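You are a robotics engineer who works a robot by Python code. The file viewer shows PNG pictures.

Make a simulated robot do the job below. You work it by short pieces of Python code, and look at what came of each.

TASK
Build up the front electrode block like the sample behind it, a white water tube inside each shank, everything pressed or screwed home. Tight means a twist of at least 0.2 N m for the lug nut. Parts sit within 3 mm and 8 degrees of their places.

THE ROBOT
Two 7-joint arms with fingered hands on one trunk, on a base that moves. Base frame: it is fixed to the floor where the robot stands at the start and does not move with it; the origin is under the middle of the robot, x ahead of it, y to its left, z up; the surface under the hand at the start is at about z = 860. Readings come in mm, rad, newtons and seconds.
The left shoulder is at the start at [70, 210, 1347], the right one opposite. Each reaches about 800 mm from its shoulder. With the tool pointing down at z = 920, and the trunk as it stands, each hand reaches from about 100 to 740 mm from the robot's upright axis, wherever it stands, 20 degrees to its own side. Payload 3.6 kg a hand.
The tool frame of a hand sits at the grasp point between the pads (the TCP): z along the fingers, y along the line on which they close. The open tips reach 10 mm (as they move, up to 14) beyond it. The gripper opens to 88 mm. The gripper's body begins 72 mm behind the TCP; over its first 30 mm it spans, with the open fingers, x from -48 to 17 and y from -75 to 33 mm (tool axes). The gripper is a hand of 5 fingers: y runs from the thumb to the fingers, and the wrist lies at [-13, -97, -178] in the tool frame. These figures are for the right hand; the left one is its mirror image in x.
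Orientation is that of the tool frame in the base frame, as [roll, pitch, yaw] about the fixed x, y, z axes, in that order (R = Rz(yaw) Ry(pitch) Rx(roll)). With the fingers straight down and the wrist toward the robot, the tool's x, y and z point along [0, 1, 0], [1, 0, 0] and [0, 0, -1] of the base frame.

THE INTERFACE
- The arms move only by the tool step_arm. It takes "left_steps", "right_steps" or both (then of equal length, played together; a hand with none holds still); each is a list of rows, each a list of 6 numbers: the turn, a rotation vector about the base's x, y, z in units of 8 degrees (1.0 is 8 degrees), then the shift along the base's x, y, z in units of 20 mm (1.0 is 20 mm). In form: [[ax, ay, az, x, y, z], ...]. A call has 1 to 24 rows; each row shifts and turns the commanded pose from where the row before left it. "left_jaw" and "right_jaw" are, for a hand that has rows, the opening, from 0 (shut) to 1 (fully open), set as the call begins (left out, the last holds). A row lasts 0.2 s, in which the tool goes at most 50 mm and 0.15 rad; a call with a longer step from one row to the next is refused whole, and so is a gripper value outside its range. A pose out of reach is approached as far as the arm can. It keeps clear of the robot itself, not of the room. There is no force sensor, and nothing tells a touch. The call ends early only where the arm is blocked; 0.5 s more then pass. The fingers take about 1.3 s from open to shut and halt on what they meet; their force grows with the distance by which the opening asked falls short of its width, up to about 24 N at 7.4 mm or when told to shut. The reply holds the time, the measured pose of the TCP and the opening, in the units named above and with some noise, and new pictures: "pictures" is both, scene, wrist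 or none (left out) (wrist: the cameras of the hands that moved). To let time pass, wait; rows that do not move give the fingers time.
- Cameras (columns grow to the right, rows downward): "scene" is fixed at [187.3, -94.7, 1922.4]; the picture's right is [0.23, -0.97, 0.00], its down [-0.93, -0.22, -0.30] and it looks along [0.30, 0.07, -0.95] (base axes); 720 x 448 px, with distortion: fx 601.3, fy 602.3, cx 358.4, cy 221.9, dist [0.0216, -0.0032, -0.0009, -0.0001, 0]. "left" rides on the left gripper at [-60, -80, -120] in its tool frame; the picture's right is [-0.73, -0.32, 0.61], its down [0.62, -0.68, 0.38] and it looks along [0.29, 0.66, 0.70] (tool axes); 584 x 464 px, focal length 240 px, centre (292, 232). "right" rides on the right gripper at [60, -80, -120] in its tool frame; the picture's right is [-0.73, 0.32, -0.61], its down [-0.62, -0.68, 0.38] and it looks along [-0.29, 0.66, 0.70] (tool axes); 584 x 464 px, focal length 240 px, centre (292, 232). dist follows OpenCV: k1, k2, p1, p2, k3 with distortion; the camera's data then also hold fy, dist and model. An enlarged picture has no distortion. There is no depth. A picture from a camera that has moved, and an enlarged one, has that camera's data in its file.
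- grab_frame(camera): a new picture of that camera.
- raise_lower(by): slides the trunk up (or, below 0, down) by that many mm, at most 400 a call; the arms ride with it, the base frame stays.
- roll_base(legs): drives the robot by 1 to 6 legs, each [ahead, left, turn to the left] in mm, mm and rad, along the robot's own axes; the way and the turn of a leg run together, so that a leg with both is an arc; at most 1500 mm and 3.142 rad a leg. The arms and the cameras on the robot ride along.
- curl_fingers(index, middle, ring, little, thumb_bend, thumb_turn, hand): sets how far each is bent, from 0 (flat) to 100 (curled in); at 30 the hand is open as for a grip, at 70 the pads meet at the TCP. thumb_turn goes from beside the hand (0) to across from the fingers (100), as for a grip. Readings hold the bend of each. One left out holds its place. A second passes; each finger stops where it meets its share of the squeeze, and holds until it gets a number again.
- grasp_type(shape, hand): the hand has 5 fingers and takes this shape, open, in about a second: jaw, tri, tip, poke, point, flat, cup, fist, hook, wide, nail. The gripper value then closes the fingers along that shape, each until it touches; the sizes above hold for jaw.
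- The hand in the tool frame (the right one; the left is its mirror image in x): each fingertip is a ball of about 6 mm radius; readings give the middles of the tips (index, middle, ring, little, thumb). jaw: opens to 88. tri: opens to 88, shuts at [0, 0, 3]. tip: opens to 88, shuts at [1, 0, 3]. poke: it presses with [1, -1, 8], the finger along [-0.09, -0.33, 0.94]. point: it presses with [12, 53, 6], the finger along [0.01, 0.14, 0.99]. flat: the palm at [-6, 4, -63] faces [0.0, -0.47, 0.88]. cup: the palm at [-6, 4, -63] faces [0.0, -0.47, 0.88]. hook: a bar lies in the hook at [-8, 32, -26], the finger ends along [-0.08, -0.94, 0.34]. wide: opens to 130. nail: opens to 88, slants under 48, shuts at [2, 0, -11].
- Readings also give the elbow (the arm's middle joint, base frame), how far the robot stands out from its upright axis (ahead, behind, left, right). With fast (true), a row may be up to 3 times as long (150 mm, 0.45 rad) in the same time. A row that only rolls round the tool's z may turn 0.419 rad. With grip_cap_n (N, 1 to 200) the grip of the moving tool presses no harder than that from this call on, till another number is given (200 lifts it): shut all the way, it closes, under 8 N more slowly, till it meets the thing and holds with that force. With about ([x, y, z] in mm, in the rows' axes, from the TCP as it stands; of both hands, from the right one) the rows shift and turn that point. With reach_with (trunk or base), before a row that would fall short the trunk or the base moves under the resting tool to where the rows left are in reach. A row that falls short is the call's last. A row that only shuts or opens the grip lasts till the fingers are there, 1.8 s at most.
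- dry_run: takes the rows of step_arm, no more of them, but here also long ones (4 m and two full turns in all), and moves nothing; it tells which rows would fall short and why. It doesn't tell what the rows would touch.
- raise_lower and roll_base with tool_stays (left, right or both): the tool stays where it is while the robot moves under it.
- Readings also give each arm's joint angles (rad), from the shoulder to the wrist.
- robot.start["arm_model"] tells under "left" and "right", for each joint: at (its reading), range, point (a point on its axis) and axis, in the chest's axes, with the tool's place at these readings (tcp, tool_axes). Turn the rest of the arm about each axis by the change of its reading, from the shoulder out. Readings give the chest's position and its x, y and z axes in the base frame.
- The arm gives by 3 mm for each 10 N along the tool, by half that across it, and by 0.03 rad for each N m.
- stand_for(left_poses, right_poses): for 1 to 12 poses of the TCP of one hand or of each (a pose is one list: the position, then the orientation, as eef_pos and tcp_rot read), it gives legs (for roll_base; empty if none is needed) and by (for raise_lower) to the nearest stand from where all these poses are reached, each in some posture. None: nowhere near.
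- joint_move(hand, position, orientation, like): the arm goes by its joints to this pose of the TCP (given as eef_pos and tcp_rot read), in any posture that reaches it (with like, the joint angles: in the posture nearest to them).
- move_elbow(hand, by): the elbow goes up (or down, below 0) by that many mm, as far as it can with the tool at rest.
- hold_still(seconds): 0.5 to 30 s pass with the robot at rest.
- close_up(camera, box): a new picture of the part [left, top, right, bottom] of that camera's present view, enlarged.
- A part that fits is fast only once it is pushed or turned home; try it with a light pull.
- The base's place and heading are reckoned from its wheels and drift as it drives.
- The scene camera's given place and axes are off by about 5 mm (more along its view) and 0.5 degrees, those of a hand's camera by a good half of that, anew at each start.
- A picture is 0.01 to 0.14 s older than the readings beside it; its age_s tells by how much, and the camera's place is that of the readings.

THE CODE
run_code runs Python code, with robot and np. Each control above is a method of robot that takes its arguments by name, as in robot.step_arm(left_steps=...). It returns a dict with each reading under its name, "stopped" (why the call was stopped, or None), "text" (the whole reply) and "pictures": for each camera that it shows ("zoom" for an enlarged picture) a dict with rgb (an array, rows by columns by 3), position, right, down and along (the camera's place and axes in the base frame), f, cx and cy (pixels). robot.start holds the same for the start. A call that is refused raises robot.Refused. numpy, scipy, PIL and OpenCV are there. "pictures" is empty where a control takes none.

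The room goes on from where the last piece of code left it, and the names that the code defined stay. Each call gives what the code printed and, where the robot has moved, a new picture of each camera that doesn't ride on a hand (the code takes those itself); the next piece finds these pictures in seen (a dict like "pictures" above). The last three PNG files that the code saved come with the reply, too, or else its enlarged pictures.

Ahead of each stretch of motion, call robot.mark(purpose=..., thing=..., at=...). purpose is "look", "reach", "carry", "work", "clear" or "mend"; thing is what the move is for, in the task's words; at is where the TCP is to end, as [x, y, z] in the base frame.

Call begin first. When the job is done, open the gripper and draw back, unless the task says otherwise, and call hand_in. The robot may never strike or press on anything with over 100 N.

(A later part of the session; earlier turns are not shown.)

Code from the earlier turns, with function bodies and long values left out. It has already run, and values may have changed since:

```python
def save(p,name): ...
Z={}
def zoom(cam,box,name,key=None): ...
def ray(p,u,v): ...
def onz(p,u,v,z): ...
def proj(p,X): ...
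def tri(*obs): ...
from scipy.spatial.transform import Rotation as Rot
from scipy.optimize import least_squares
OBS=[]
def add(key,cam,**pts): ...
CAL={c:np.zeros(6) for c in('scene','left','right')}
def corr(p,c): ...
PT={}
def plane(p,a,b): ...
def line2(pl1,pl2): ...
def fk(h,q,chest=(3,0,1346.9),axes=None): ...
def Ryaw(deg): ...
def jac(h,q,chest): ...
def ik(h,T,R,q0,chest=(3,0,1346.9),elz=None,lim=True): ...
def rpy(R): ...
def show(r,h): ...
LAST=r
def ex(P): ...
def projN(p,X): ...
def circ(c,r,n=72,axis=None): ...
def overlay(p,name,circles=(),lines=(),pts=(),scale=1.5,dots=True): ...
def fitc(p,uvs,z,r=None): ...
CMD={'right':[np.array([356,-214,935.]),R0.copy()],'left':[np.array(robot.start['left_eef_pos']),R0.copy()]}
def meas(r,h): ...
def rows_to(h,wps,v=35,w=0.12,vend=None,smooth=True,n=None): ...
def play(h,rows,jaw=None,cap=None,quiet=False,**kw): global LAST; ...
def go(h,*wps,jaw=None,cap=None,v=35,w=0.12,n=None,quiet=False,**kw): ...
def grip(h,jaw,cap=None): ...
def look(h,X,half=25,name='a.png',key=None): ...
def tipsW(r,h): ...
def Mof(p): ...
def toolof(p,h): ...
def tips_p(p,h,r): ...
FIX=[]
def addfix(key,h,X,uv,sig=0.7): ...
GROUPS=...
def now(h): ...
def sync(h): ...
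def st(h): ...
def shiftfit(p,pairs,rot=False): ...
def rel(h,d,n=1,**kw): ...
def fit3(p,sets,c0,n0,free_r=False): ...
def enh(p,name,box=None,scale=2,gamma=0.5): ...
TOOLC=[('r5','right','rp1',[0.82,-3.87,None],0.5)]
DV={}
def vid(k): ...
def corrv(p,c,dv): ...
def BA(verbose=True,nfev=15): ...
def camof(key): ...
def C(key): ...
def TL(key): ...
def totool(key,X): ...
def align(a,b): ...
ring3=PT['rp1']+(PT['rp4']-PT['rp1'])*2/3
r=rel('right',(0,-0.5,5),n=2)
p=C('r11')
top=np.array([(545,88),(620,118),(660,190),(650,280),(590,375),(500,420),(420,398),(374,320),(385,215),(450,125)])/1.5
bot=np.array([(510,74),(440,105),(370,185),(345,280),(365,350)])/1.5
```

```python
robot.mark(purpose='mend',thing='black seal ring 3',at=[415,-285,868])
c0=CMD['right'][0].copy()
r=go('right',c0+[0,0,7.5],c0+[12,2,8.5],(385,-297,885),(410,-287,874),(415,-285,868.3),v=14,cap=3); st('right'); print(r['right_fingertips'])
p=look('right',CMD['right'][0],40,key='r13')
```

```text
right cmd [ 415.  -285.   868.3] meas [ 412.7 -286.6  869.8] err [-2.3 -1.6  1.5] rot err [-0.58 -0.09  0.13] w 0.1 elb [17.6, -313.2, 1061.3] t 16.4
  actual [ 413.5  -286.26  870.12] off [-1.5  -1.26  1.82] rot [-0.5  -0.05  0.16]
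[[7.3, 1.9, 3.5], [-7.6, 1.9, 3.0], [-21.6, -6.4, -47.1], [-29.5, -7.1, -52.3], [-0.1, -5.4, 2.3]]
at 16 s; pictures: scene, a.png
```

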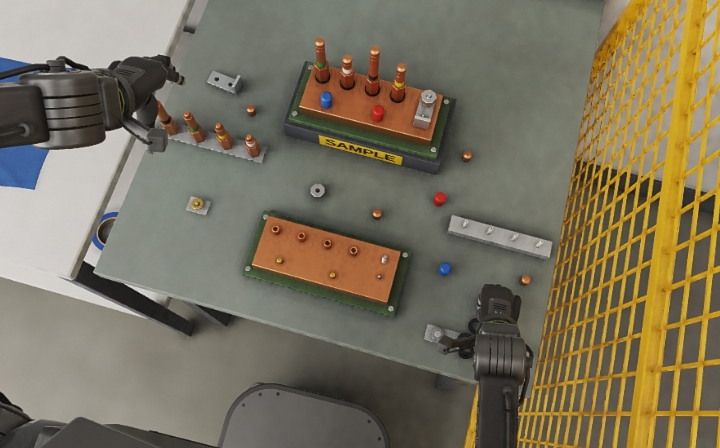

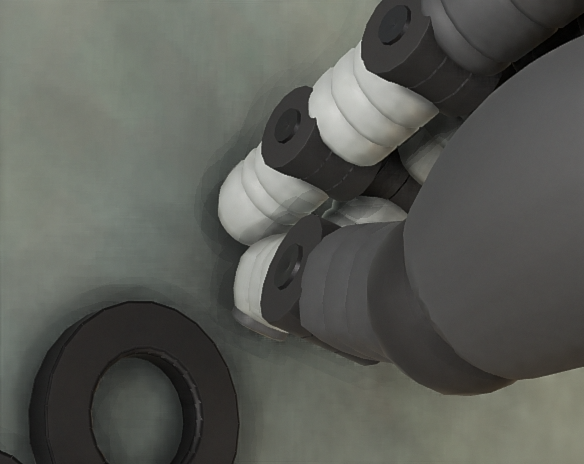

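```python
r=robot.grab_frame(camera='right'); Z['r14']=r['pictures']['right']; save(Z['r14'],'a.png')
zoom('right',[170,280,320,420],'b.png','r14_ring')
st('right')
```

```text
actual [ 413.5  -286.26  870.12] off [-1.5  -1.26  1.82] rot [-0.5  -0.05  0.16]
at 16 s; pictures: a.png, b.png
```

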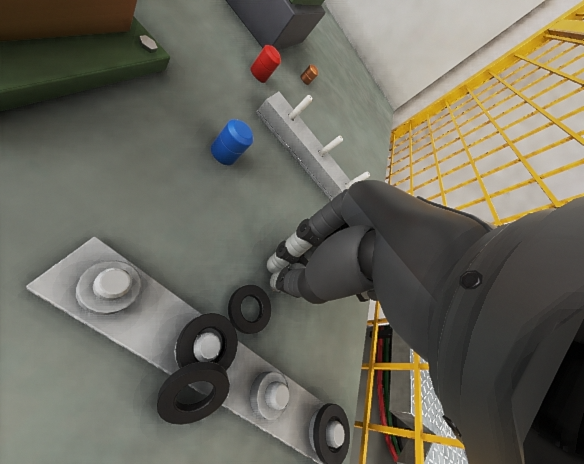

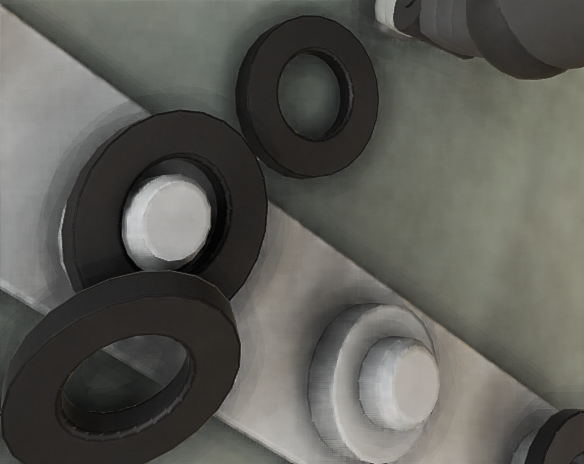

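```python
zoom('right',[140,300,260,430],'a.png','r14_lean')
zoom('right',[15,225,155,335],'b.png','r14_peg')
add('r14_ring','right',rp2=(177,218),rp3=(415,385))
add('r14','right',bFR=(148,42),blue=(240,132),red=(271,55),t1=(309,98),t2=(340,138),rs1=(95,237),rs2=(26,288),rp1=(116,280))
BA(verbose=False); print({k:PT[k].round(1) for k in('rp1','rp3','rp4','rs1','blue','t1')},CAL['right'],DV[vid('r14')])
p=C('r14_ring')
for z in (860,861,862): print(z,fitc(p,[(313,15),(362,42),(379,95),(358,153),(303,178),(262,150),(248,100),(270,40)],z))
for yaw in (50,60,70):
  for ez in (1050,1070,1090):
    q,e,el=ik('right',np.array([390,-281,866.]),Ryaw(yaw),np.array(LAST['right_joint angles']),elz=ez); print(yaw,q,round(e,1),el.round())
  q,e,el=ik('right',np.array([390,-281,866.]),Ryaw(yaw),np.array(LAST['right_joint angles'])); print('  minnorm',q,round(e,1),el.round(),fk('right',q)[2][5].round())
```

```text
{'rp1': array([ 354.8, -215.8,  874.7]), 'rp3': array([ 350.5, -310.5,  874.7]), 'rp4': array([ 349.7, -357. ,  874.7]), 'rs1': array([ 369.7, -196.7,  860. ]), 'blue': array([ 471.1, -205.7,  883.6]), 't1': array([ 556.2, -224. ,  901.1])} [ 0.    0.    0.    1.12  1.74 -4.73] [-0.   -0.    0.   -0.77 -0.17  1.11]
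860 (array([ 385.7 , -281.58,   14.19]), np.float64(0.7045735094225201))
861 (array([ 385.22, -281.09,   14.08]), np.float64(0.699046388627405))
862 (array([ 384.74, -280.6 ,   13.97]), np.float64(0.6935192677152724))
50 [-0.15  0.24  0.27  1.73  0.85 -1.36 -1.14] 0.0 [  54. -291. 1050.]
50 [-0.19  0.44  0.1   1.73  0.98 -1.19 -1.  ] 0.0 [  47. -343. 1070.]
50 [-0.2   0.58 -0.03  1.73  1.07 -1.06 -0.91] 0.0 [  49. -379. 1090.]
  minnorm [-0.2   0.57 -0.01  1.73  1.06 -1.07 -0.92] 0.0 [  48. -376. 1088.] [ 337. -363. 1044.]
60 [-0.11  0.31  0.22  1.67  0.93 -1.41 -1.26] 0.0 [  67. -309. 1055.]
60 [-0.13  0.44  0.1   1.67  1.04 -1.29 -1.18] 0.0 [  62. -345. 1070.]
60 [-0.14  0.59 -0.04  1.67  1.15 -1.15 -1.1 ] 0.0 [  64. -380. 1090.]
  minnorm [-0.14  0.54  0.01  1.67  1.12 -1.2  -1.13] 0.0 [  63. -370. 1083.] [ 353. -371. 1044.]
70 [-0.07  0.43  0.1   1.61  1.06 -1.41 -1.35] 0.1 [  79. -341. 1068.]
70 [-0.07  0.45  0.09  1.61  1.08 -1.4  -1.34] 0.0 [  79. -345. 1070.]
70 [-0.08  0.59 -0.06  1.61  1.2  -1.26 -1.27] 0.0 [  80. -380. 1090.]
  minnorm [-0.08  0.53  0.01  1.61  1.15 -1.32 -1.3 ] 0.0 [  79. -365. 1081.] [ 369. -376. 1044.]
at 16 s; pictures: a.png, b.png
```

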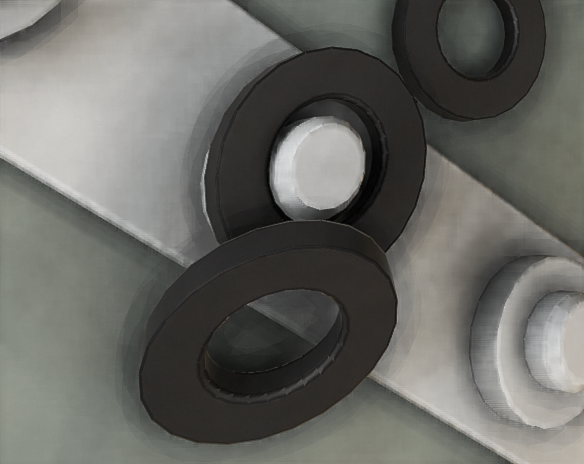

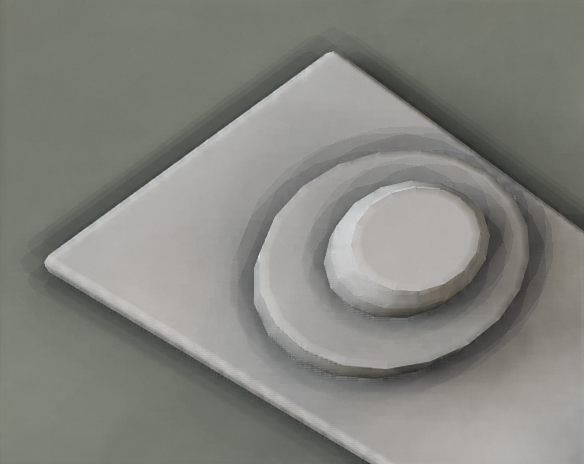

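```python
qn=np.array(LAST['right_joint angles'])
for yaw in (-60,-75,-90):
  for ez in (1050,1075,1100):
    q,e,el=ik('right',np.array([385,-281,866.]),Ryaw(yaw),qn,elz=ez); print(yaw,q,round(e,1),el.round())
  q,e,el=ik('right',np.array([385,-281,866.]),Ryaw(yaw),qn); print('  minnorm',q,round(e,1),el.round(),fk('right',q)[2][5].round())
p=C('r14_lean')
top=[(397,312),(380,266),(325,247),(250,256),(180,300),(141,370),(155,425),(210,444),(300,425),(370,375)];bot=[(315,220),(235,231),(185,265),(365,232)]
for rad in (13.9,14):
    c,n,e=fit3(p,[(top,rad,0),(bot,rad,-4)],(335,-272,866),(-.5,-.3,1)); print(rad,c,n,e,'lowest',c[2]-4*n[2]-rad*np.sqrt(1-n[2]**2))
Rl=np.array([np.cross([.307,-.952,0],-n),[.307,-.952,0],-n]).T; U,_,Vt=np.linalg.svd(Rl); Rl=U@Vt
for ez in (None,1060,1100):
    q,e,el=ik('right',c,Rl,qn,elz=ez); print('lean',q,round(e,1),el.round(),fk('right',q)[2][5].round())
```

```text
-60 [-0.19 -0.27  0.19  1.89 -0.7  -1.2   0.86] 0.0 [  41. -134. 1050.]
-60 [-0.16 -0.4   0.31  1.89 -0.75 -1.11  0.74] 0.0 [  53.  -99. 1061.]
-60 [-0.16 -0.4   0.31  1.89 -0.75 -1.11  0.74] 0.0 [  53.  -99. 1061.]
  minnorm [-0.21 -0.14  0.08  1.89 -0.64 -1.28  0.97] 0.0 [  35. -170. 1044.] [ 326. -203. 1044.]
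-75 [-0.13 -0.28  0.18  1.83 -0.83 -1.34  1.12] 0.0 [  62. -130. 1050.]
-75 [-0.1  -0.4   0.28  1.83 -0.9  -1.25  1.03] 0.0 [  71.  -98. 1060.]
-75 [-0.1  -0.4   0.28  1.83 -0.9  -1.25  1.03] 0.0 [  71.  -98. 1060.]
  minnorm [-0.14 -0.19  0.09  1.83 -0.77 -1.41  1.19] 0.0 [  57. -155. 1044.] [ 348. -191. 1044.]
-90 [-0.02 -0.39  0.27  1.75 -0.98 -1.41  1.29] 0.0 [  92. -103. 1059.]
-90 [-0.02 -0.4   0.29  1.75 -0.99 -1.4   1.28] 0.0 [  93.  -98. 1061.]
-90 [-0.02 -0.4   0.29  1.75 -0.99 -1.4   1.28] 0.0 [  93.  -98. 1061.]
  minnorm [-0.02 -0.39  0.27  1.75 -0.98 -1.41  1.29] 0.0 [  92. -102. 1059.] [ 372. -184. 1044.]
13.9 [ 334.6  -269.06  872.08] [-0.67 -0.17  0.73] 0.43771310755938764 lowest 859.6143209153785
14 [ 334.67 -269.39  871.31] [-0.67 -0.17  0.73] 0.4541992170875826 lowest 858.7698077635963
lean [-0.6  -0.4   0.31  1.99 -0.38 -0.35  1.27] 0.0 [ -68.  -99. 1095.] [ 180. -213.  990.]
lean [-0.66 -0.01  0.02  1.99 -0.82 -0.6   2.03] 0.2 [ -96. -207. 1087.] [ 180. -213.  990.]
lean [-0.6  -0.4   0.31  1.99 -0.38 -0.35  1.27] 0.0 [ -68.  -99. 1095.] [ 180. -213.  990.]
at 16 s; pictures: none, as the robot has not moved
```

```python
def jmove(h,T,R,elz=None,check_only=False):
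    global LAST
    q0=np.array(LAST[h+'_joint angles']); ch=np.array(LAST['chest position'])
    q,e,el=ik(h,np.array(T,float),R,q0,chest=ch,elz=elz); print('ik',q,round(e,1),el.round())
    print([tuple(fk(h,q0+(q-q0)*s,ch)[0].round().astype(int).tolist()) for s in np.linspace(0,1,7)])
    if check_only: return
    r=robot.joint_move(hand=h,position=[float(a) for a in T],orientation=rpy(R),like=q.tolist()); LAST=r; CMD[h]=[np.array(T,float),R]; show(r,h); return r
robot.mark(purpose='mend',thing='black seal ring 3',at=[385,-281,866])
r=rel('right',(-5,1,32),n=2)
jmove('right',(385,-281,905),Ryaw(65),elz=1068,check_only=True)
```

```text
right cmd [ 410.  -284.   900.3] meas [ 409.9 -284.1  901.5] err [-0.1 -0.1  1.2] rot err [-0.46 -0.09  0.18] w 0.1 elb [14.5, -318.4, 1064.0] t 17.4
ik [-0.13  0.49  0.12  1.78  1.09 -1.41 -1.16] 0.0 [  63. -357. 1075.]
[(409, -283, 902), (401, -285, 893), (394, -286, 887), (389, -286, 886), (386, -285, 888), (384, -283, 895), (385, -281, 905)]
at 17 s; pictures: scene
```

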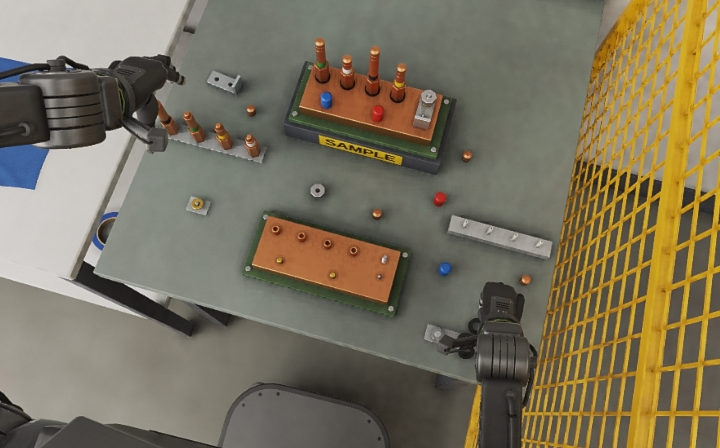

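```python
jmove('right',(385,-281,902),Ryaw(62),elz=1068)
r=robot.grasp_type(shape='nail',hand='right'); LAST=r; print(r['right_fingertips'],r['right_width'],r['right_bend'],r['stands out'])
r=robot.grab_frame(camera='right'); Z['r15']=r['pictures']['right']; save(Z['r15'],'a.png'); st('right')
```

```text
ik [-0.14  0.44  0.16  1.79  1.04 -1.41 -1.14] 0.0 [  59. -346. 1069.]
[(409, -283, 902), (401, -286, 893), (394, -287, 887), (389, -287, 886), (386, -286, 887), (384, -284, 893), (385, -281, 902)]
right pos [389.4, -275.9, 885.1] rot [-3.035, 0.028, 2.181] w 0.1 elb [38.0, -362.6, 1082.4] t 18.8 stop stopped (right hand): the arm was blocked; the commanded pose is now the measured one
[[0.5, 44.9, 2.9], [-6.9, -4.1, -38.2], [-21.3, -5.5, -48.4], [-30.0, -5.6, -54.2], [-0.6, -47.3, 2.3]] 79.8 [33.0, 92.0, 96.0, 98.0, 33.0, 99.0] [560.0, 267.0, 490.0, 428.0]
  actual [ 390.71 -275.87  884.16] off [  5.71   5.13 -17.84] rot [ -5.65   2.91 -27.07]
at 21 s; pictures: scene, a.png
```

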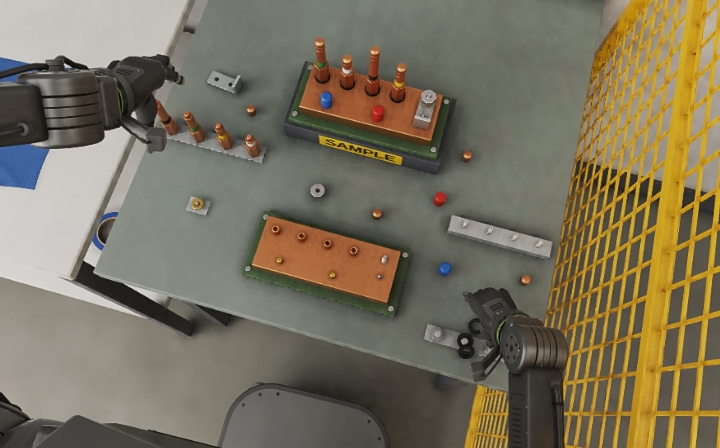

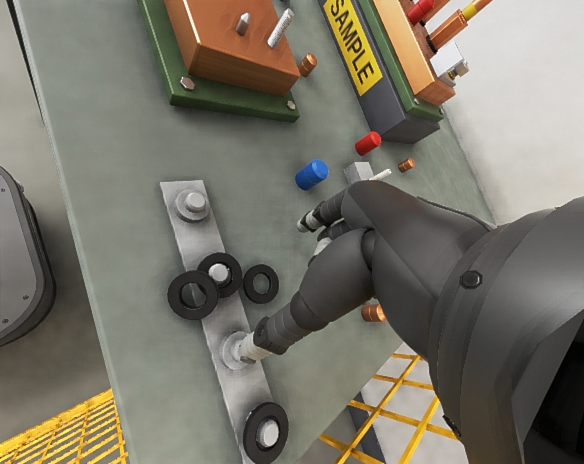

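```python
print(LAST['text'])
print(tipsW(LAST,'right'))
Z['s1']=seen['scene']; p=C('s1')
for z in (200,300,400): print(z,onz(p,262,382,z),onz(p,385,415,z),onz(p,222,430,z))
print('left leg',onz(p,225,325,0),onz(p,190,335,0))
zoom('scene',[420,280,680,448],'a.png')
zoom('scene',[0,230,300,448],'b.png')
```

```text
time_s: 19.7
left_eef_pos: [496.2, 222.5, 1217.5]
left_tcp_rot: [-3.139, 0.0, 1.571]
left_width: 87.8
left_shape: jaw
left_bend: [30.0, 30.0, 30.0, 30.0, 30.0, 97.0]
left_fingertips: [[-4.9, 48.7, 1.7], [9.1, 49.7, 2.7], [22.6, 50.2, 0.2], [36.5, 47.3, -16.1], [-0.1, -49.7, 0.6]]
left_joint angles: [-0.531, 2.389, 0.456, 2.168, 1.314, -0.726, 1.363]
left_elbow: [210.1, 410.4, 1536.1]
right_eef_pos: [389.4, -275.9, 885.1]
right_tcp_rot: [-3.035, 0.028, 2.181]
right_width: 79.8
right_shape: nail
right_bend: [33.0, 92.0, 96.0, 98.0, 33.0, 99.0]
right_fingertips: [[0.5, 44.9, 2.9], [-6.9, -4.1, -38.2], [-21.3, -5.5, -48.4], [-30.0, -5.6, -54.2], [-0.6, -47.3, 2.3]]
right_joint angles: [-0.225, 0.517, -0.005, 1.901, 0.726, -1.134, -0.497]
right_elbow: [38.0, -362.6, 1082.4]
trunk travel left (down, up): [-883.0, 57.0]
robot x, y, heading: [-2.6, -0.1, 0.001]
stands out: [560.0, 267.0, 490.0, 428.0]
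chest position: [2.1, 1.5, 1346.7]
chest axes: [[1.0, 0.0, -0.0015], [0.0, 1.0, -0.0015], [0.0015, 0.0015, 1.0]]
[array([ 425.57, -250.26,  877.43]), array([ 392.73, -280.68,  923.7 ]), array([ 400.56, -292.41,  934.39]), array([ 405.87, -299.11,  940.41]), array([ 350.96, -303.42,  887.86])]
200 [217.14 157.46 200.  ] [ 211.34 -191.48  200.  ] [ 72.88 226.89 200.  ]
300 [215.73 142.47 300.  ] [ 210.27 -186.18  300.  ] [ 79.87 207.85 300.  ]
400 [214.33 127.47 400.  ] [ 209.2  -180.87  400.  ] [ 86.86 188.82 400.  ]
left leg [360.23 349.69   0.  ] [304.96 446.88   0.  ]
at 24 s; pictures: a.png, b.png
```

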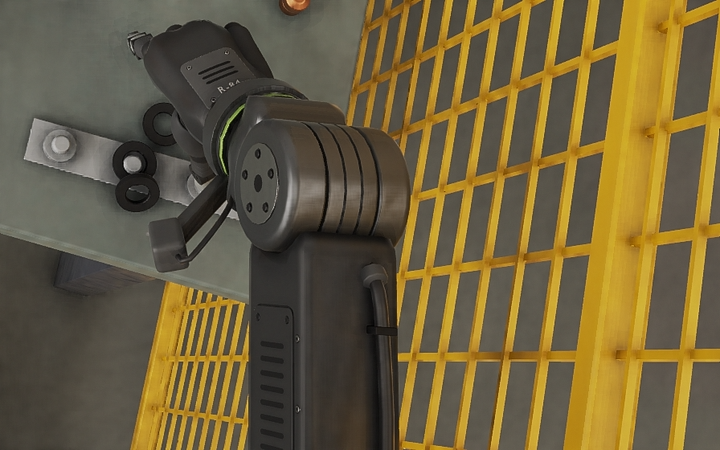

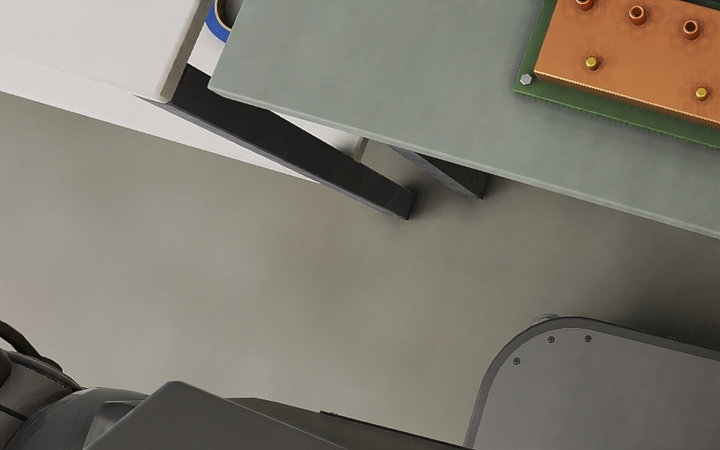

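```python
robot.mark(purpose='mend',thing='room for the right elbow beside the fence',at=[389,-276,885])
r=robot.roll_base(legs=[[0,130,0]],tool_stays='right'); LAST=r; print(r['text'])
r=robot.grab_frame(camera='right'); Z['r16']=r['pictures']['right']; save(Z['r16'],'a.png'); print(toolof(Z['r16'],'right')[0])
r=robot.grab_frame(camera='left'); Z['l16']=r['pictures']['left']; save(Z['l16'],'b.png')
```

```text
time_s: 28.0
left_eef_pos: [496.3, 350.7, 1218.0]
left_tcp_rot: [-3.139, -0.001, 1.573]
left_width: 87.8
left_shape: jaw
left_bend: [30.0, 30.0, 30.0, 30.0, 30.0, 97.0]
left_fingertips: [[-4.9, 48.7, 1.7], [9.1, 49.7, 2.7], [22.6, 50.2, 0.2], [36.5, 47.3, -16.1], [-0.1, -49.7, 0.6]]
left_joint angles: [-0.531, 2.388, 0.454, 2.168, 1.312, -0.726, 1.365]
left_elbow: [209.0, 541.7, 1536.2]
right_eef_pos: [390.6, -278.4, 884.4]
right_tcp_rot: [-3.037, 0.025, 2.183]
right_width: 81.4
right_shape: nail
right_bend: [31.0, 93.0, 95.0, 96.0, 34.0, 98.0]
right_fingertips: [[0.1, 47.8, 1.7], [-6.8, -3.2, -40.0], [-21.4, -5.4, -46.7], [-31.2, -7.0, -52.5], [-0.1, -50.4, 1.3]]
right_joint angles: [-0.236, 0.695, 0.185, 1.635, 1.082, -1.089, -0.82]
right_elbow: [43.6, -282.5, 1118.5]
trunk travel left (down, up): [-883.0, 57.0]
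robot x, y, heading: [1.1, 129.1, 0.0]
stands out: [560.0, 267.0, 488.0, 511.0]
chest position: [2.4, 128.7, 1347.7]
chest axes: [[1.0, 0.0008, -0.0017], [-0.0008, 1.0, -0.0001], [0.0017, 0.0001, 1.0]]
[ 390.38 -278.94  884.39]
at 30 s; pictures: scene, a.png, b.png
```

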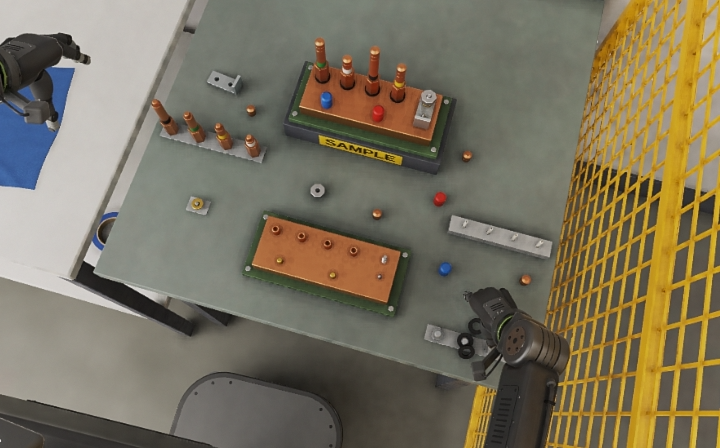

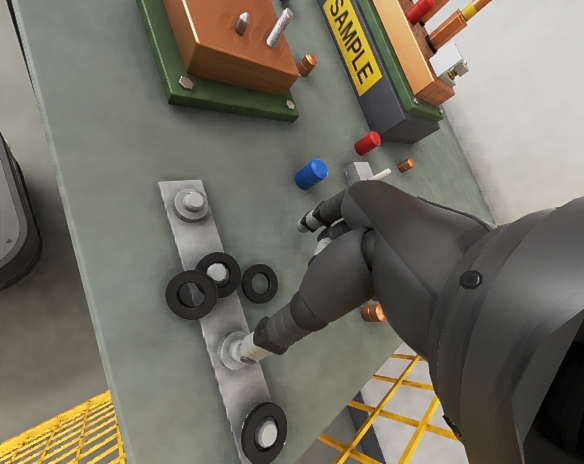

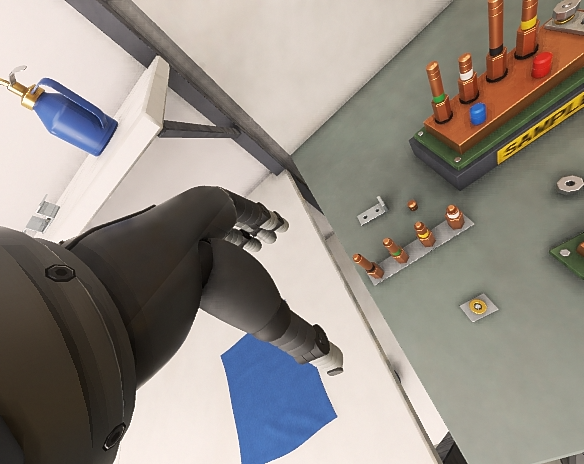

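```python
zoom('right',[160,0,330,130],'a.png','r16_blk')
zoom('right',[150,170,300,330],'b.png','r16_rings')
zoom('right',[280,120,420,250],'c.png','r16_caps')
```

```text
at 33 s; pictures: a.png, b.png, c.png
```

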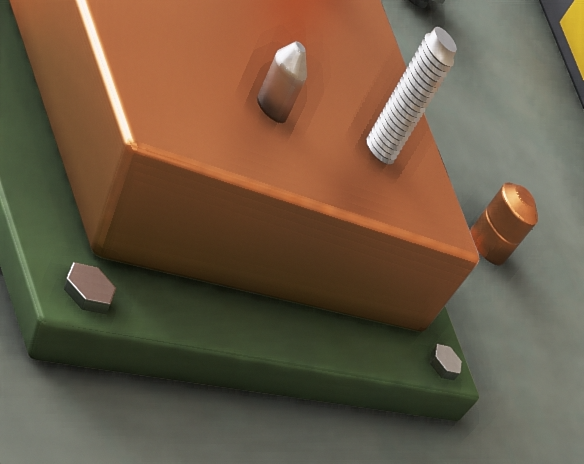

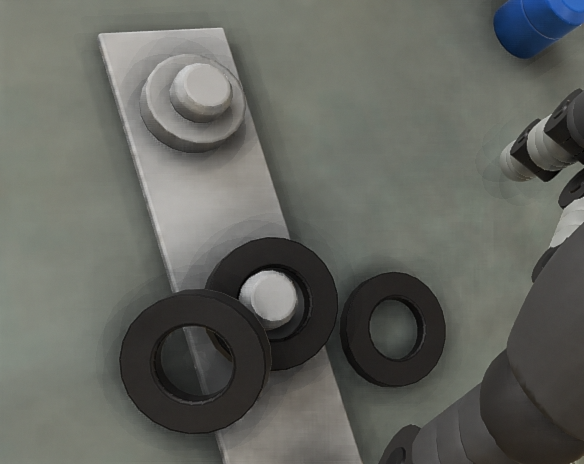

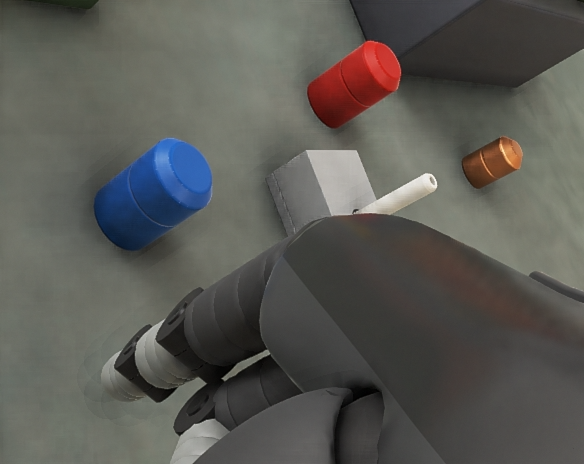

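```python
zoom('left',[340,180,490,300],'a.png','l16_sh')
zoom('left',[450,160,584,330],'b.png','l16_w')
zoom('scene',[0,30,160,140],'c.png','s16_tips')
```

```text
at 36 s; pictures: a.png, b.png, c.png
```

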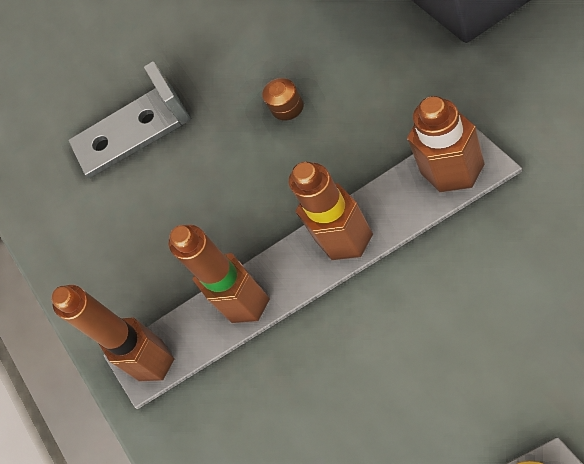

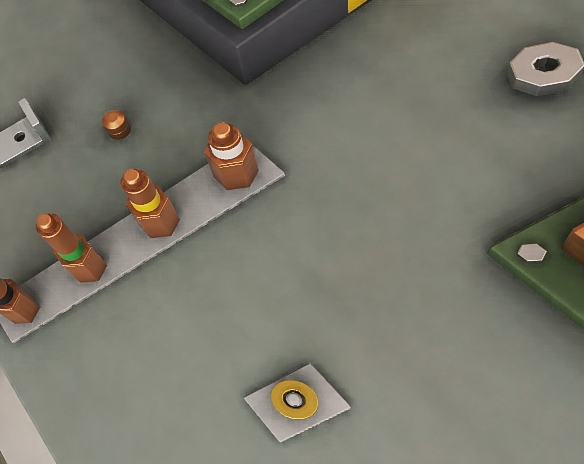

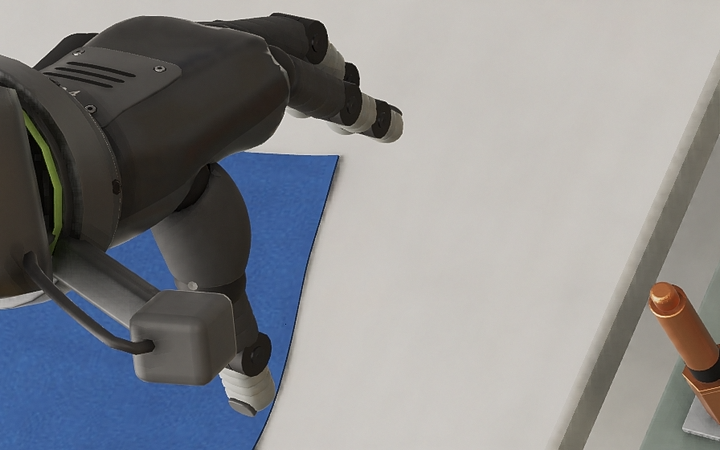

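```python
add('r16_blk','right',stud=(445,39),pin=(300,45),bFR=(90,284),bBR=(448,359),cap2=(523,198),cFR=(131,143),cBR=(479,258))
add('r16_rings','right',rp1=(207,85),rs1=(223,28),rs2=(99,33),rp2=(273,294))
add('r16_caps','right',blue=(191,166),red=(387,60),t1=(432,179),rk1=(357,150),cap3=(515,150))
add('r16','right',rp4=(269,434))
add('r15','right',rp4=(270,433),bFR=(186,82),bBR=(290,104),stud=(289,11.5),rp1=(196,200),rs2=(161,182),rs1=(203,180),blue=(320,167))
add('l16_sh','left',tk=(63,297),tg=(182,236),ty=(305,174),tw=(431,107),cap1=(279,89),h1=(100,143),h2=(146,117),lg1=(69,141),lg2=(86,174),st2=(521,169),st3=(137,407))
add('l_shanks','left',tk=(80,305),st3=(176,386))
add('s16_tips','scene',tk=(661,293))
add('l16_w','left',nut=(546,63),bBL=(532,252),wpeg=(293,398),w1=(244,399),w2=(310,363),w3=(350,407),w4=(281,442))
GROUPS[5].append('st3')
EP0={vid(k) for k in Z if camof(k)!='scene' and not k.startswith(('r16','l16'))}
EP=np.zeros(3)
def epoch(q,e):
    Rr=Rot.from_rotvec([0,0,e[2]]).as_matrix(); q=dict(q)
    q['position']=Rr@q['position']+[e[0],e[1],0]
    for k in('right','down','along'): q[k]=Rr@q[k]
    return q
def BA(verbose=True,nfev=12):
    global EP
    names=sorted({o[2] for o in OBS})
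    names=[n for n in names if len({tuple(np.round(Z[o[0]]['position'],-1)) for o in OBS if o[2]==n})>1]
    obs=[o for o in OBS if o[2] in names]
    cams=['scene','left','right']
    X0=[PT[n] if n in PT else tri(*[(corr(Z[o[0]],CAL[o[1]]),o[3],o[4]) for o in obs if o[2]==n])[0] for n in names]
    views=sorted({vid(o[0]) for o in obs if o[1]!='scene'})
    nv=len(views); b0=21+6*nv
    x0=np.concatenate([CAL[c] for c in cams]+[EP]+[DV.get(v,np.zeros(6)) for v in views]+X0)
    sig={'scene':[.0087]*3+[6,6,10],'left':[.005]*3+[3,3,6],'right':[.005]*3+[3,3,6]}
    keys=sorted({(o[0],o[1]) for o in obs}); vi={k:(views.index(vid(k)) if c!='scene' else None) for k,c in keys}
    old={k:(c!='scene' and vid(k) in EP0) for k,c in keys}
    slim={k:{a:b for a,b in Z[k].items() if a!='rgb'} for k in {o[0] for o in obs}|{o[0] for o in FIX}}
    byk={k:(np.array([names.index(o[2]) for o in obs if o[0]==k]),np.array([o[3:5] for o in obs if o[0]==k],float)) for k,c in keys}
    order=[o for k,c in keys for o in obs if o[0]==k]
    cache={}
    def cam(k,cc,d,e):
        key=(k,cc.tobytes(),None if d is None else d.tobytes(),e.tobytes() if old.get(k) else None)
        if key not in cache:
            q=corrv(slim[k],cc,d); cache[key]=epoch(q,e) if old.get(k) else q
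        return cache[key]
    def f(x):
        Cc={c:x[6*i:6*i+6] for i,c in enumerate(cams)}; E=x[18:21]; D=x[21:b0].reshape(-1,6); P=x[b0:].reshape(-1,3)
        r=[]
        for k,c in keys:
            q=cam(k,Cc[c],None if c=='scene' else D[vi[k]],E); i,uv=byk[k]
            r.append(((projN(q,P[i])-uv)/np.hypot(1.2,q['f']*0.0002)).ravel())
        for k,c,X,uv,sg in FIX:
            q=corr(slim[k],Cc[c]); r.append((proj(q,X)-uv)*((X-q['position'])@q['along'])/q['f']/sg)
        for k,c,n,t,sg in TOOLC:
            T,R=toolof(cam(k,np.zeros(6),D[vi[k]],E),c); e=R.T@(P[names.index(n)]-T)
            r.append([(e[j]-t[j])/sg for j in range(3) if t[j] is not None])
        for c in cams: r.append(Cc[c]/sig[c])
        r.append(E/[4,4,.005])
        r.append((D/np.array([.0008]*3+[.8,.8,.8])).ravel())
        for grp in GROUPS:
            g=np.array([P[names.index(n)][2] for n in grp if n in names])
            if len(g)>1: r.append((g-g.mean())/0.15)
        return np.concatenate(r)
    s=least_squares(f,x0,loss='soft_l1',f_scale=2,x_scale=np.concatenate([[.001]*3+[1]*3]*3+[[1,1,.001]]+[[.001]*3+[1]*3]*nv+[np.ones(3*len(names))]),max_nfev=nfev)
    x=s.x; EP=x[18:21]
    for i,c in enumerate(cams): CAL[c]=x[6*i:6*i+6]
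    for i,v in enumerate(views): DV[v]=x[21+6*i:27+6*i]
    for i,n in enumerate(names): PT[n]=x[b0+3*i:b0+3+3*i]
    rr=f(x); r=rr[:2*len(obs)].reshape(-1,2)
    if verbose:
        for c in cams: print(c,np.degrees(CAL[c][:3]),CAL[c][3:])
        print('epoch',EP[:2],np.degrees(EP[2]))
        for v in views: print('  view',np.array(v),np.degrees(DV[v][:3]),DV[v][3:])
        print('rms',np.sqrt((r**2).mean()),'fix',rr[2*len(obs):2*len(obs)+2*len(FIX)+2*len(TOOLC)])
        for o,e in zip(order,r):
            if np.linalg.norm(e)>2.5: print('bad',o,e)
    return names
def C(key):
    cam=camof(key); q=corrv(Z[key],CAL[cam],DV.get(vid(key)) if cam!='scene' else None)
    return epoch(q,EP) if cam!='scene' and vid(key) in EP0 else q
TOOLC[0]=('r5','right','rp1',[0.82,-3.87,None],2.0)
tp=tips_p(Z['l16'],'left',LAST); addfix('s16_tips','scene',tp[0],(386,123),1.5)
for n in BA(): print(n,PT[n].round(1),end='; ')
print(proj(C('s16_tips'),tp[4]),proj(C('s16_tips'),tp[0]))
```

```text
scene [-0.05  0.61 -0.37] [ 6.7  -2.79  5.34]
left [-0.29  0.05  0.07] [ 0.39 -2.59 -1.33]
right [0.05 0.05 0.11] [ 1.19  1.46 -5.04]
epoch [ 0.19 -0.45] 0.01639541597559003
  view [ 263.7 -241.3  997.5] [ 0.  0. -0.] [-0.68  0.28 -0.66]
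  view [ 273.7 -160.  1009.8] [0. 0. 0.] [ 0.08  1.46 -0.24]
  view [ 275.1 -154.5  990.2] [0. 0. 0.] [ 0.17 -0.38 -0.38]
  view [ 275.8 -155.7 1056. ] [-0.01  0.01 -0.  ] [ 0.75  0.52 -0.99]
  view [ 276.6 -157.4 1012.7] [ 0.01 -0.   -0.01] [0.46 0.33 0.56]
  view [ 276.8 -156.3  989.7] [-0.  0.  0.] [ 0.58 -0.26  0.27]
  view [ 299.5 -265.4 1010.6] [ 0.01  0.   -0.  ] [ 0.52 -0.   -0.13]
  view [ 299.5 -265.3 1010.7] [-0.  0.  0.] [ 0.57 -0.15  0.3 ]
  view [ 299.6 -262.2 1010.3] [-0.01  0.   -0.01] [-0.36 -2.66  0.33]
  view [ 329.7 -218.5  983.2] [-0.   -0.02  0.01] [-0.51  0.15  0.63]
  view [ 416.7  160.6 1337.7] [-0.02 -0.01  0.02] [ 0.48 -0.03  0.23]
  view [ 416.7  289.1 1337.4] [ 0.03  0.02 -0.02] [-0.98  0.46 -0.17]
  view [ 418.3  -93.  1102.9] [-0.01  0.    0.01] [-1.1  -0.29  0.07]
rms 8.891677861005949 fix [ 0.38 -0.53 -0.29 -0.01  0.08 -0.07 -0.44 -0.01 -0.22 -0.67  1.05 -0.06  0.01  0.57  0.22  0.11]
bad ('r14', 'right', 'bFR', 148, 42) [-181.7    25.95]
SbBL [779.5 119.6 924. ]; SbBR [ 769.  -142.9  924. ]; SbFR [ 668.9 -138.1  924. ]; Sblue [699.9  66.5 974.3]; ScFR [ 674.2 -129.   946.8]; Sg [ 749.9   87.3 1060.3]; Sk [ 746.9   -6.1 1075.1]; Snut [ 743.5 -108.3  974.8]; Sred [696.1 -28.1 973.5]; Sw [ 749.5   40.7 1029.1]; Sy [ 745.1  -52.8 1044.3]; bBL [489.6 131.2 872.3]; bBR [ 479.5 -131.3  872.3]; bFL [389.3 135.2 872.3]; bFR [ 379.2 -127.4  872.3]; blue [ 470.8 -205.6  884.6]; cBR [ 475.6 -121.6  896.8]; cFL [393.1 125.2 896.8]; cFR [ 383.6 -117.3  896.8]; cap1 [693.2 219.2 877.4]; cap2 [543.9 -64.6 877.4]; cap3 [ 697.2 -205.2  877.4]; cap4 [ 485.4 -348.   877.4]; h1 [745.1 306.1 863.5]; h2 [740.  276.5 863.5]; lg1 [760.6 319.2 863.5]; lg2 [733.8 323.4 863.5]; nut [561.2  52.3 875.2]; pB [409.2  78.4 911.5]; pR [405.7 -17.  911.5]; pin [422.4 -96.1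 911.8]; red [ 598.5 -170.8  884.6]; rk1 [ 571.9 -199.7  875.4]; rp1 [ 355.  -215.8  874.9]; rp2 [ 353.1 -262.6  875. ]; rp3 [ 350.8 -309.9  875. ]; rp4 [ 349.6 -356.7  875. ]; rs1 [ 369.9 -196.7  860.2]; rs2 [ 341.9 -195.3  860.1]; rs4 [ 335.4 -376.6  860.1]; s1 [460.3  99.6 915.6]; s2 [458.5  52.3 915.6]; s4 [454.7 -42.  915.7]; st1 [628.9 170.2 860.1]; st2 [595.7 171.4 860.1]; st3 [603.2 375.9 860.1]; stud [452.6 -97.2 925.6]; t1 [ 555.9 -223.7  901.5]; t2 [ 554.3 -269.1  901.4]; t3 [ 552.2 -314.   901.5]; t4 [ 550.7 -359.2  901.4]; tg [616.  300.  957.5]; tk [617.7 354.7 973.1]; tw [612.4 190.7 926.7]; ty [613.7 245.3 942.9]; w1 [498.9 280.1 860.1]; w2 [497.7 240.4 860.1]; w3 [470.4 241.5 860.1]; w4 [471.7 280.7 860.1]; wpeg [485.1 260.8 871.4]; [255.01 387.51] [386.05 125.62]
at 36 s; pictures: none, as the robot has not moved
```

```python
OBS[:]=[o if not(o[0]=='r14' and o[2]=='bFR') else ('r14','right','bBR',148,42) for o in OBS]
p=C('r16_rings')
for z in (860.5,861.5): print(z,fitc(p,[(397,272),(432,290),(446,327),(432,368),(396,386),(360,368),(348,330),(362,289)],z))
T,R=meas(LAST,'right'); CMD['right']=[np.array([390.4,-278.2,884.4]),R]
r=go('right',((385.3,-280,882),Ryaw(68)),jaw=0.43,w=0.13); st('right'); print(r['right_fingertips'],r['right_bend'],r['stands out'])
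p=look('right',(385,-281,870),45,key='r17')
overlay(p,'a.png',circles=[((385.3,-281,861.2),14)]+[(t,5.5,t-p['position']) for t in np.array(tips_p(Z['r17'],'right',r))[[0,4]]])
```

```text
860.5 (array([ 386.1 , -280.34,   13.94]), np.float64(0.42710522626354575))
861.5 (array([ 385.53, -280.26,   13.85]), np.float64(0.42433257126360147))
right cmd [ 385.3 -280.   882. ] meas [ 385.9 -279.7  883.5] err [0.6 0.3 1.5] rot err [ 0.17 -0.13  0.08] w 38.1 elb [82.9, -315.5, 1149.3] t 40.4
  actual [ 385.51 -279.32  883.32] off [0.21 0.68 1.32] rot [ 0.01 -0.14 -0.03]
[[0.8, 24.6, -9.2], [-6.8, -3.2, -40.0], [-21.1, -6.1, -47.2], [-30.5, -7.5, -52.4], [-0.4, -25.7, -11.4]] [60.0, 93.0, 95.0, 96.0, 40.0, 100.0] [560.0, 267.0, 487.0, 563.0]
at 40 s; pictures: scene, a.png
```

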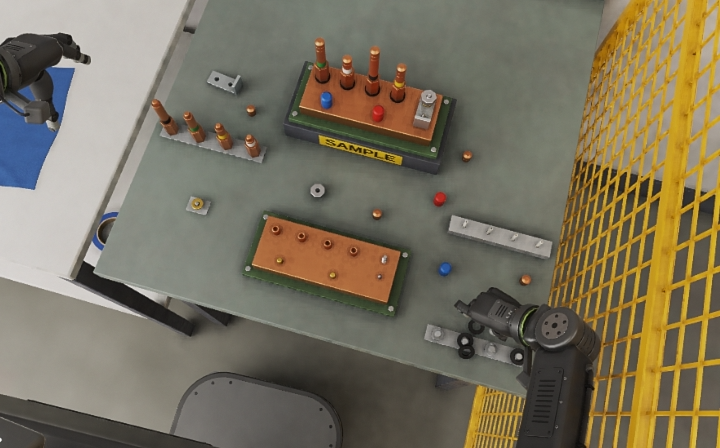

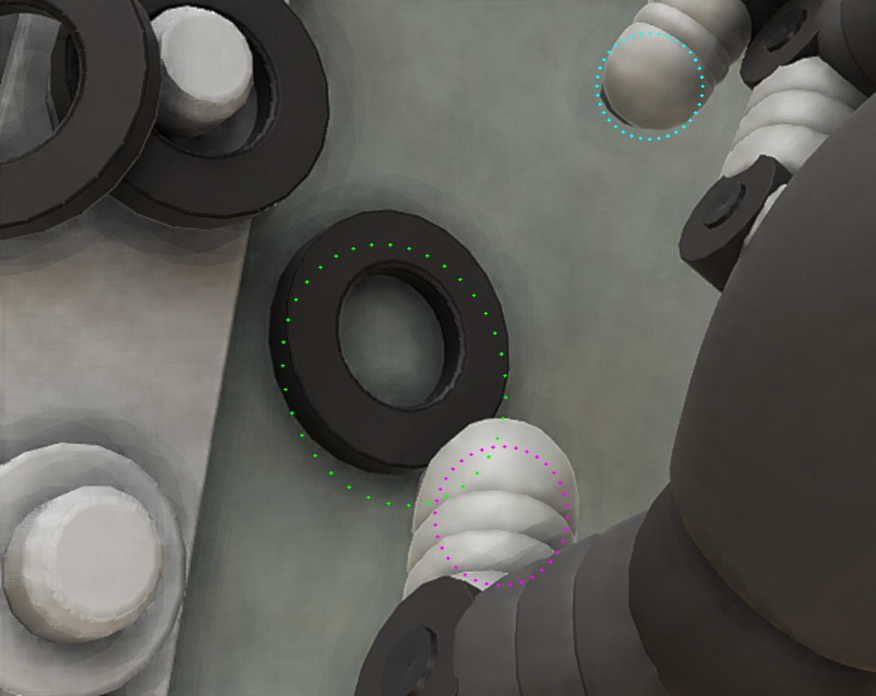

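```python
q,sh=shiftfit(C('r17'),{'rp2':np.array([207,53])/1.5,'rp3':np.array([108,540])/1.5})
r=robot.grab_frame(camera='right'); Z['r18']=r['pictures']['right']; save(Z['r18'],'b.png'); print(toolof(Z['r18'],'right')[0],toolof(Z['r17'],'right')[0])
zoom('scene',[500,270,700,400],'a.png','s18')
print(LAST['text'])
ch=np.array(LAST['chest position']); print(fk('right',LAST['right_joint angles'],ch))
```

```text
cam shift [-0.24 -3.98  1.44] res [ 1.57 -0.83 -1.25  1.05]
[ 385.51 -279.32  883.32] [ 385.51 -279.32  883.32]
time_s: 40.4
left_eef_pos: [496.0, 348.9, 1217.9]
left_tcp_rot: [-3.139, -0.001, 1.573]
left_width: 87.8
left_shape: jaw
left_bend: [30.0, 30.0, 30.0, 30.0, 30.0, 97.0]
left_fingertips: [[-4.9, 48.7, 1.7], [9.1, 49.7, 2.7], [22.6, 50.2, 0.2], [36.5, 47.3, -16.1], [-0.1, -49.7, 0.6]]
left_joint angles: [-0.531, 2.388, 0.454, 2.168, 1.312, -0.726, 1.365]
left_elbow: [209.0, 541.7, 1536.2]
right_eef_pos: [385.9, -279.7, 883.5]
right_tcp_rot: [3.138, 0.001, 2.759]
right_width: 38.1
right_shape: nail
right_bend: [60.0, 93.0, 95.0, 96.0, 40.0, 100.0]
right_fingertips: [[0.8, 24.6, -9.2], [-6.8, -3.2, -40.0], [-21.1, -6.1, -47.2], [-30.5, -7.5, -52.4], [-0.4, -25.7, -11.4]]
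right_joint angles: [-0.073, 0.876, -0.051, 1.368, 1.569, -1.222, -1.515]
right_elbow: [82.9, -315.5, 1149.3]
right joints allow a turn about the tool's z of: [2.793, -2.094]
trunk travel left (down, up): [-883.0, 57.0]
robot x, y, heading: [1.1, 128.9, 0.0]
stands out: [560.0, 267.0, 487.0, 563.0]
chest position: [2.4, 129.0, 1347.9]
chest axes: [[1.0, 0.0008, -0.0019], [-0.0008, 1.0, 0.0006], [0.0019, -0.0006, 1.0]]
(array([ 383.52, -279.61,  884.95]), array([[-0.93,  0.38,  0.01],
       [ 0.38,  0.93,  0.  ],
       [-0.01,  0.  , -1.  ]]), array([[  69.3 ,  -13.8 , 1348.2 ],
       [  69.27,  -81.7 , 1348.11],
       [  65.12, -152.34, 1289.37],
       [  84.3 , -316.31, 1148.94],
       [ 167.  , -349.87, 1109.44],
       [ 357.88, -374.12, 1062.69],
       [ 370.57, -343.46, 1018.8 ]]))
at 40 s; pictures: b.png, a.png
```

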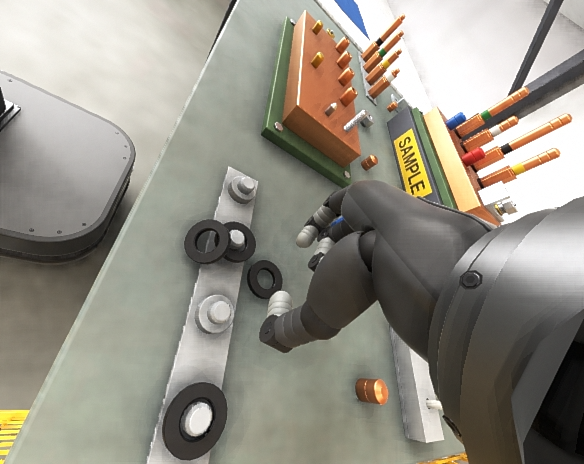

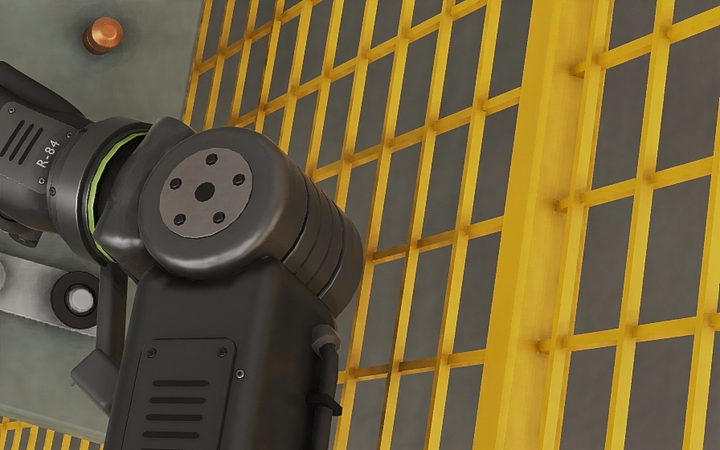

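```python
zoom('right',[255,0,400,190],'a.png','r18_blk')
zoom('right',[170,155,290,275],'b.png','r18_peg')
zoom('right',[150,280,270,464],'c.png','r18_r4')
```

```text
at 40 s; pictures: a.png, b.png, c.png
```

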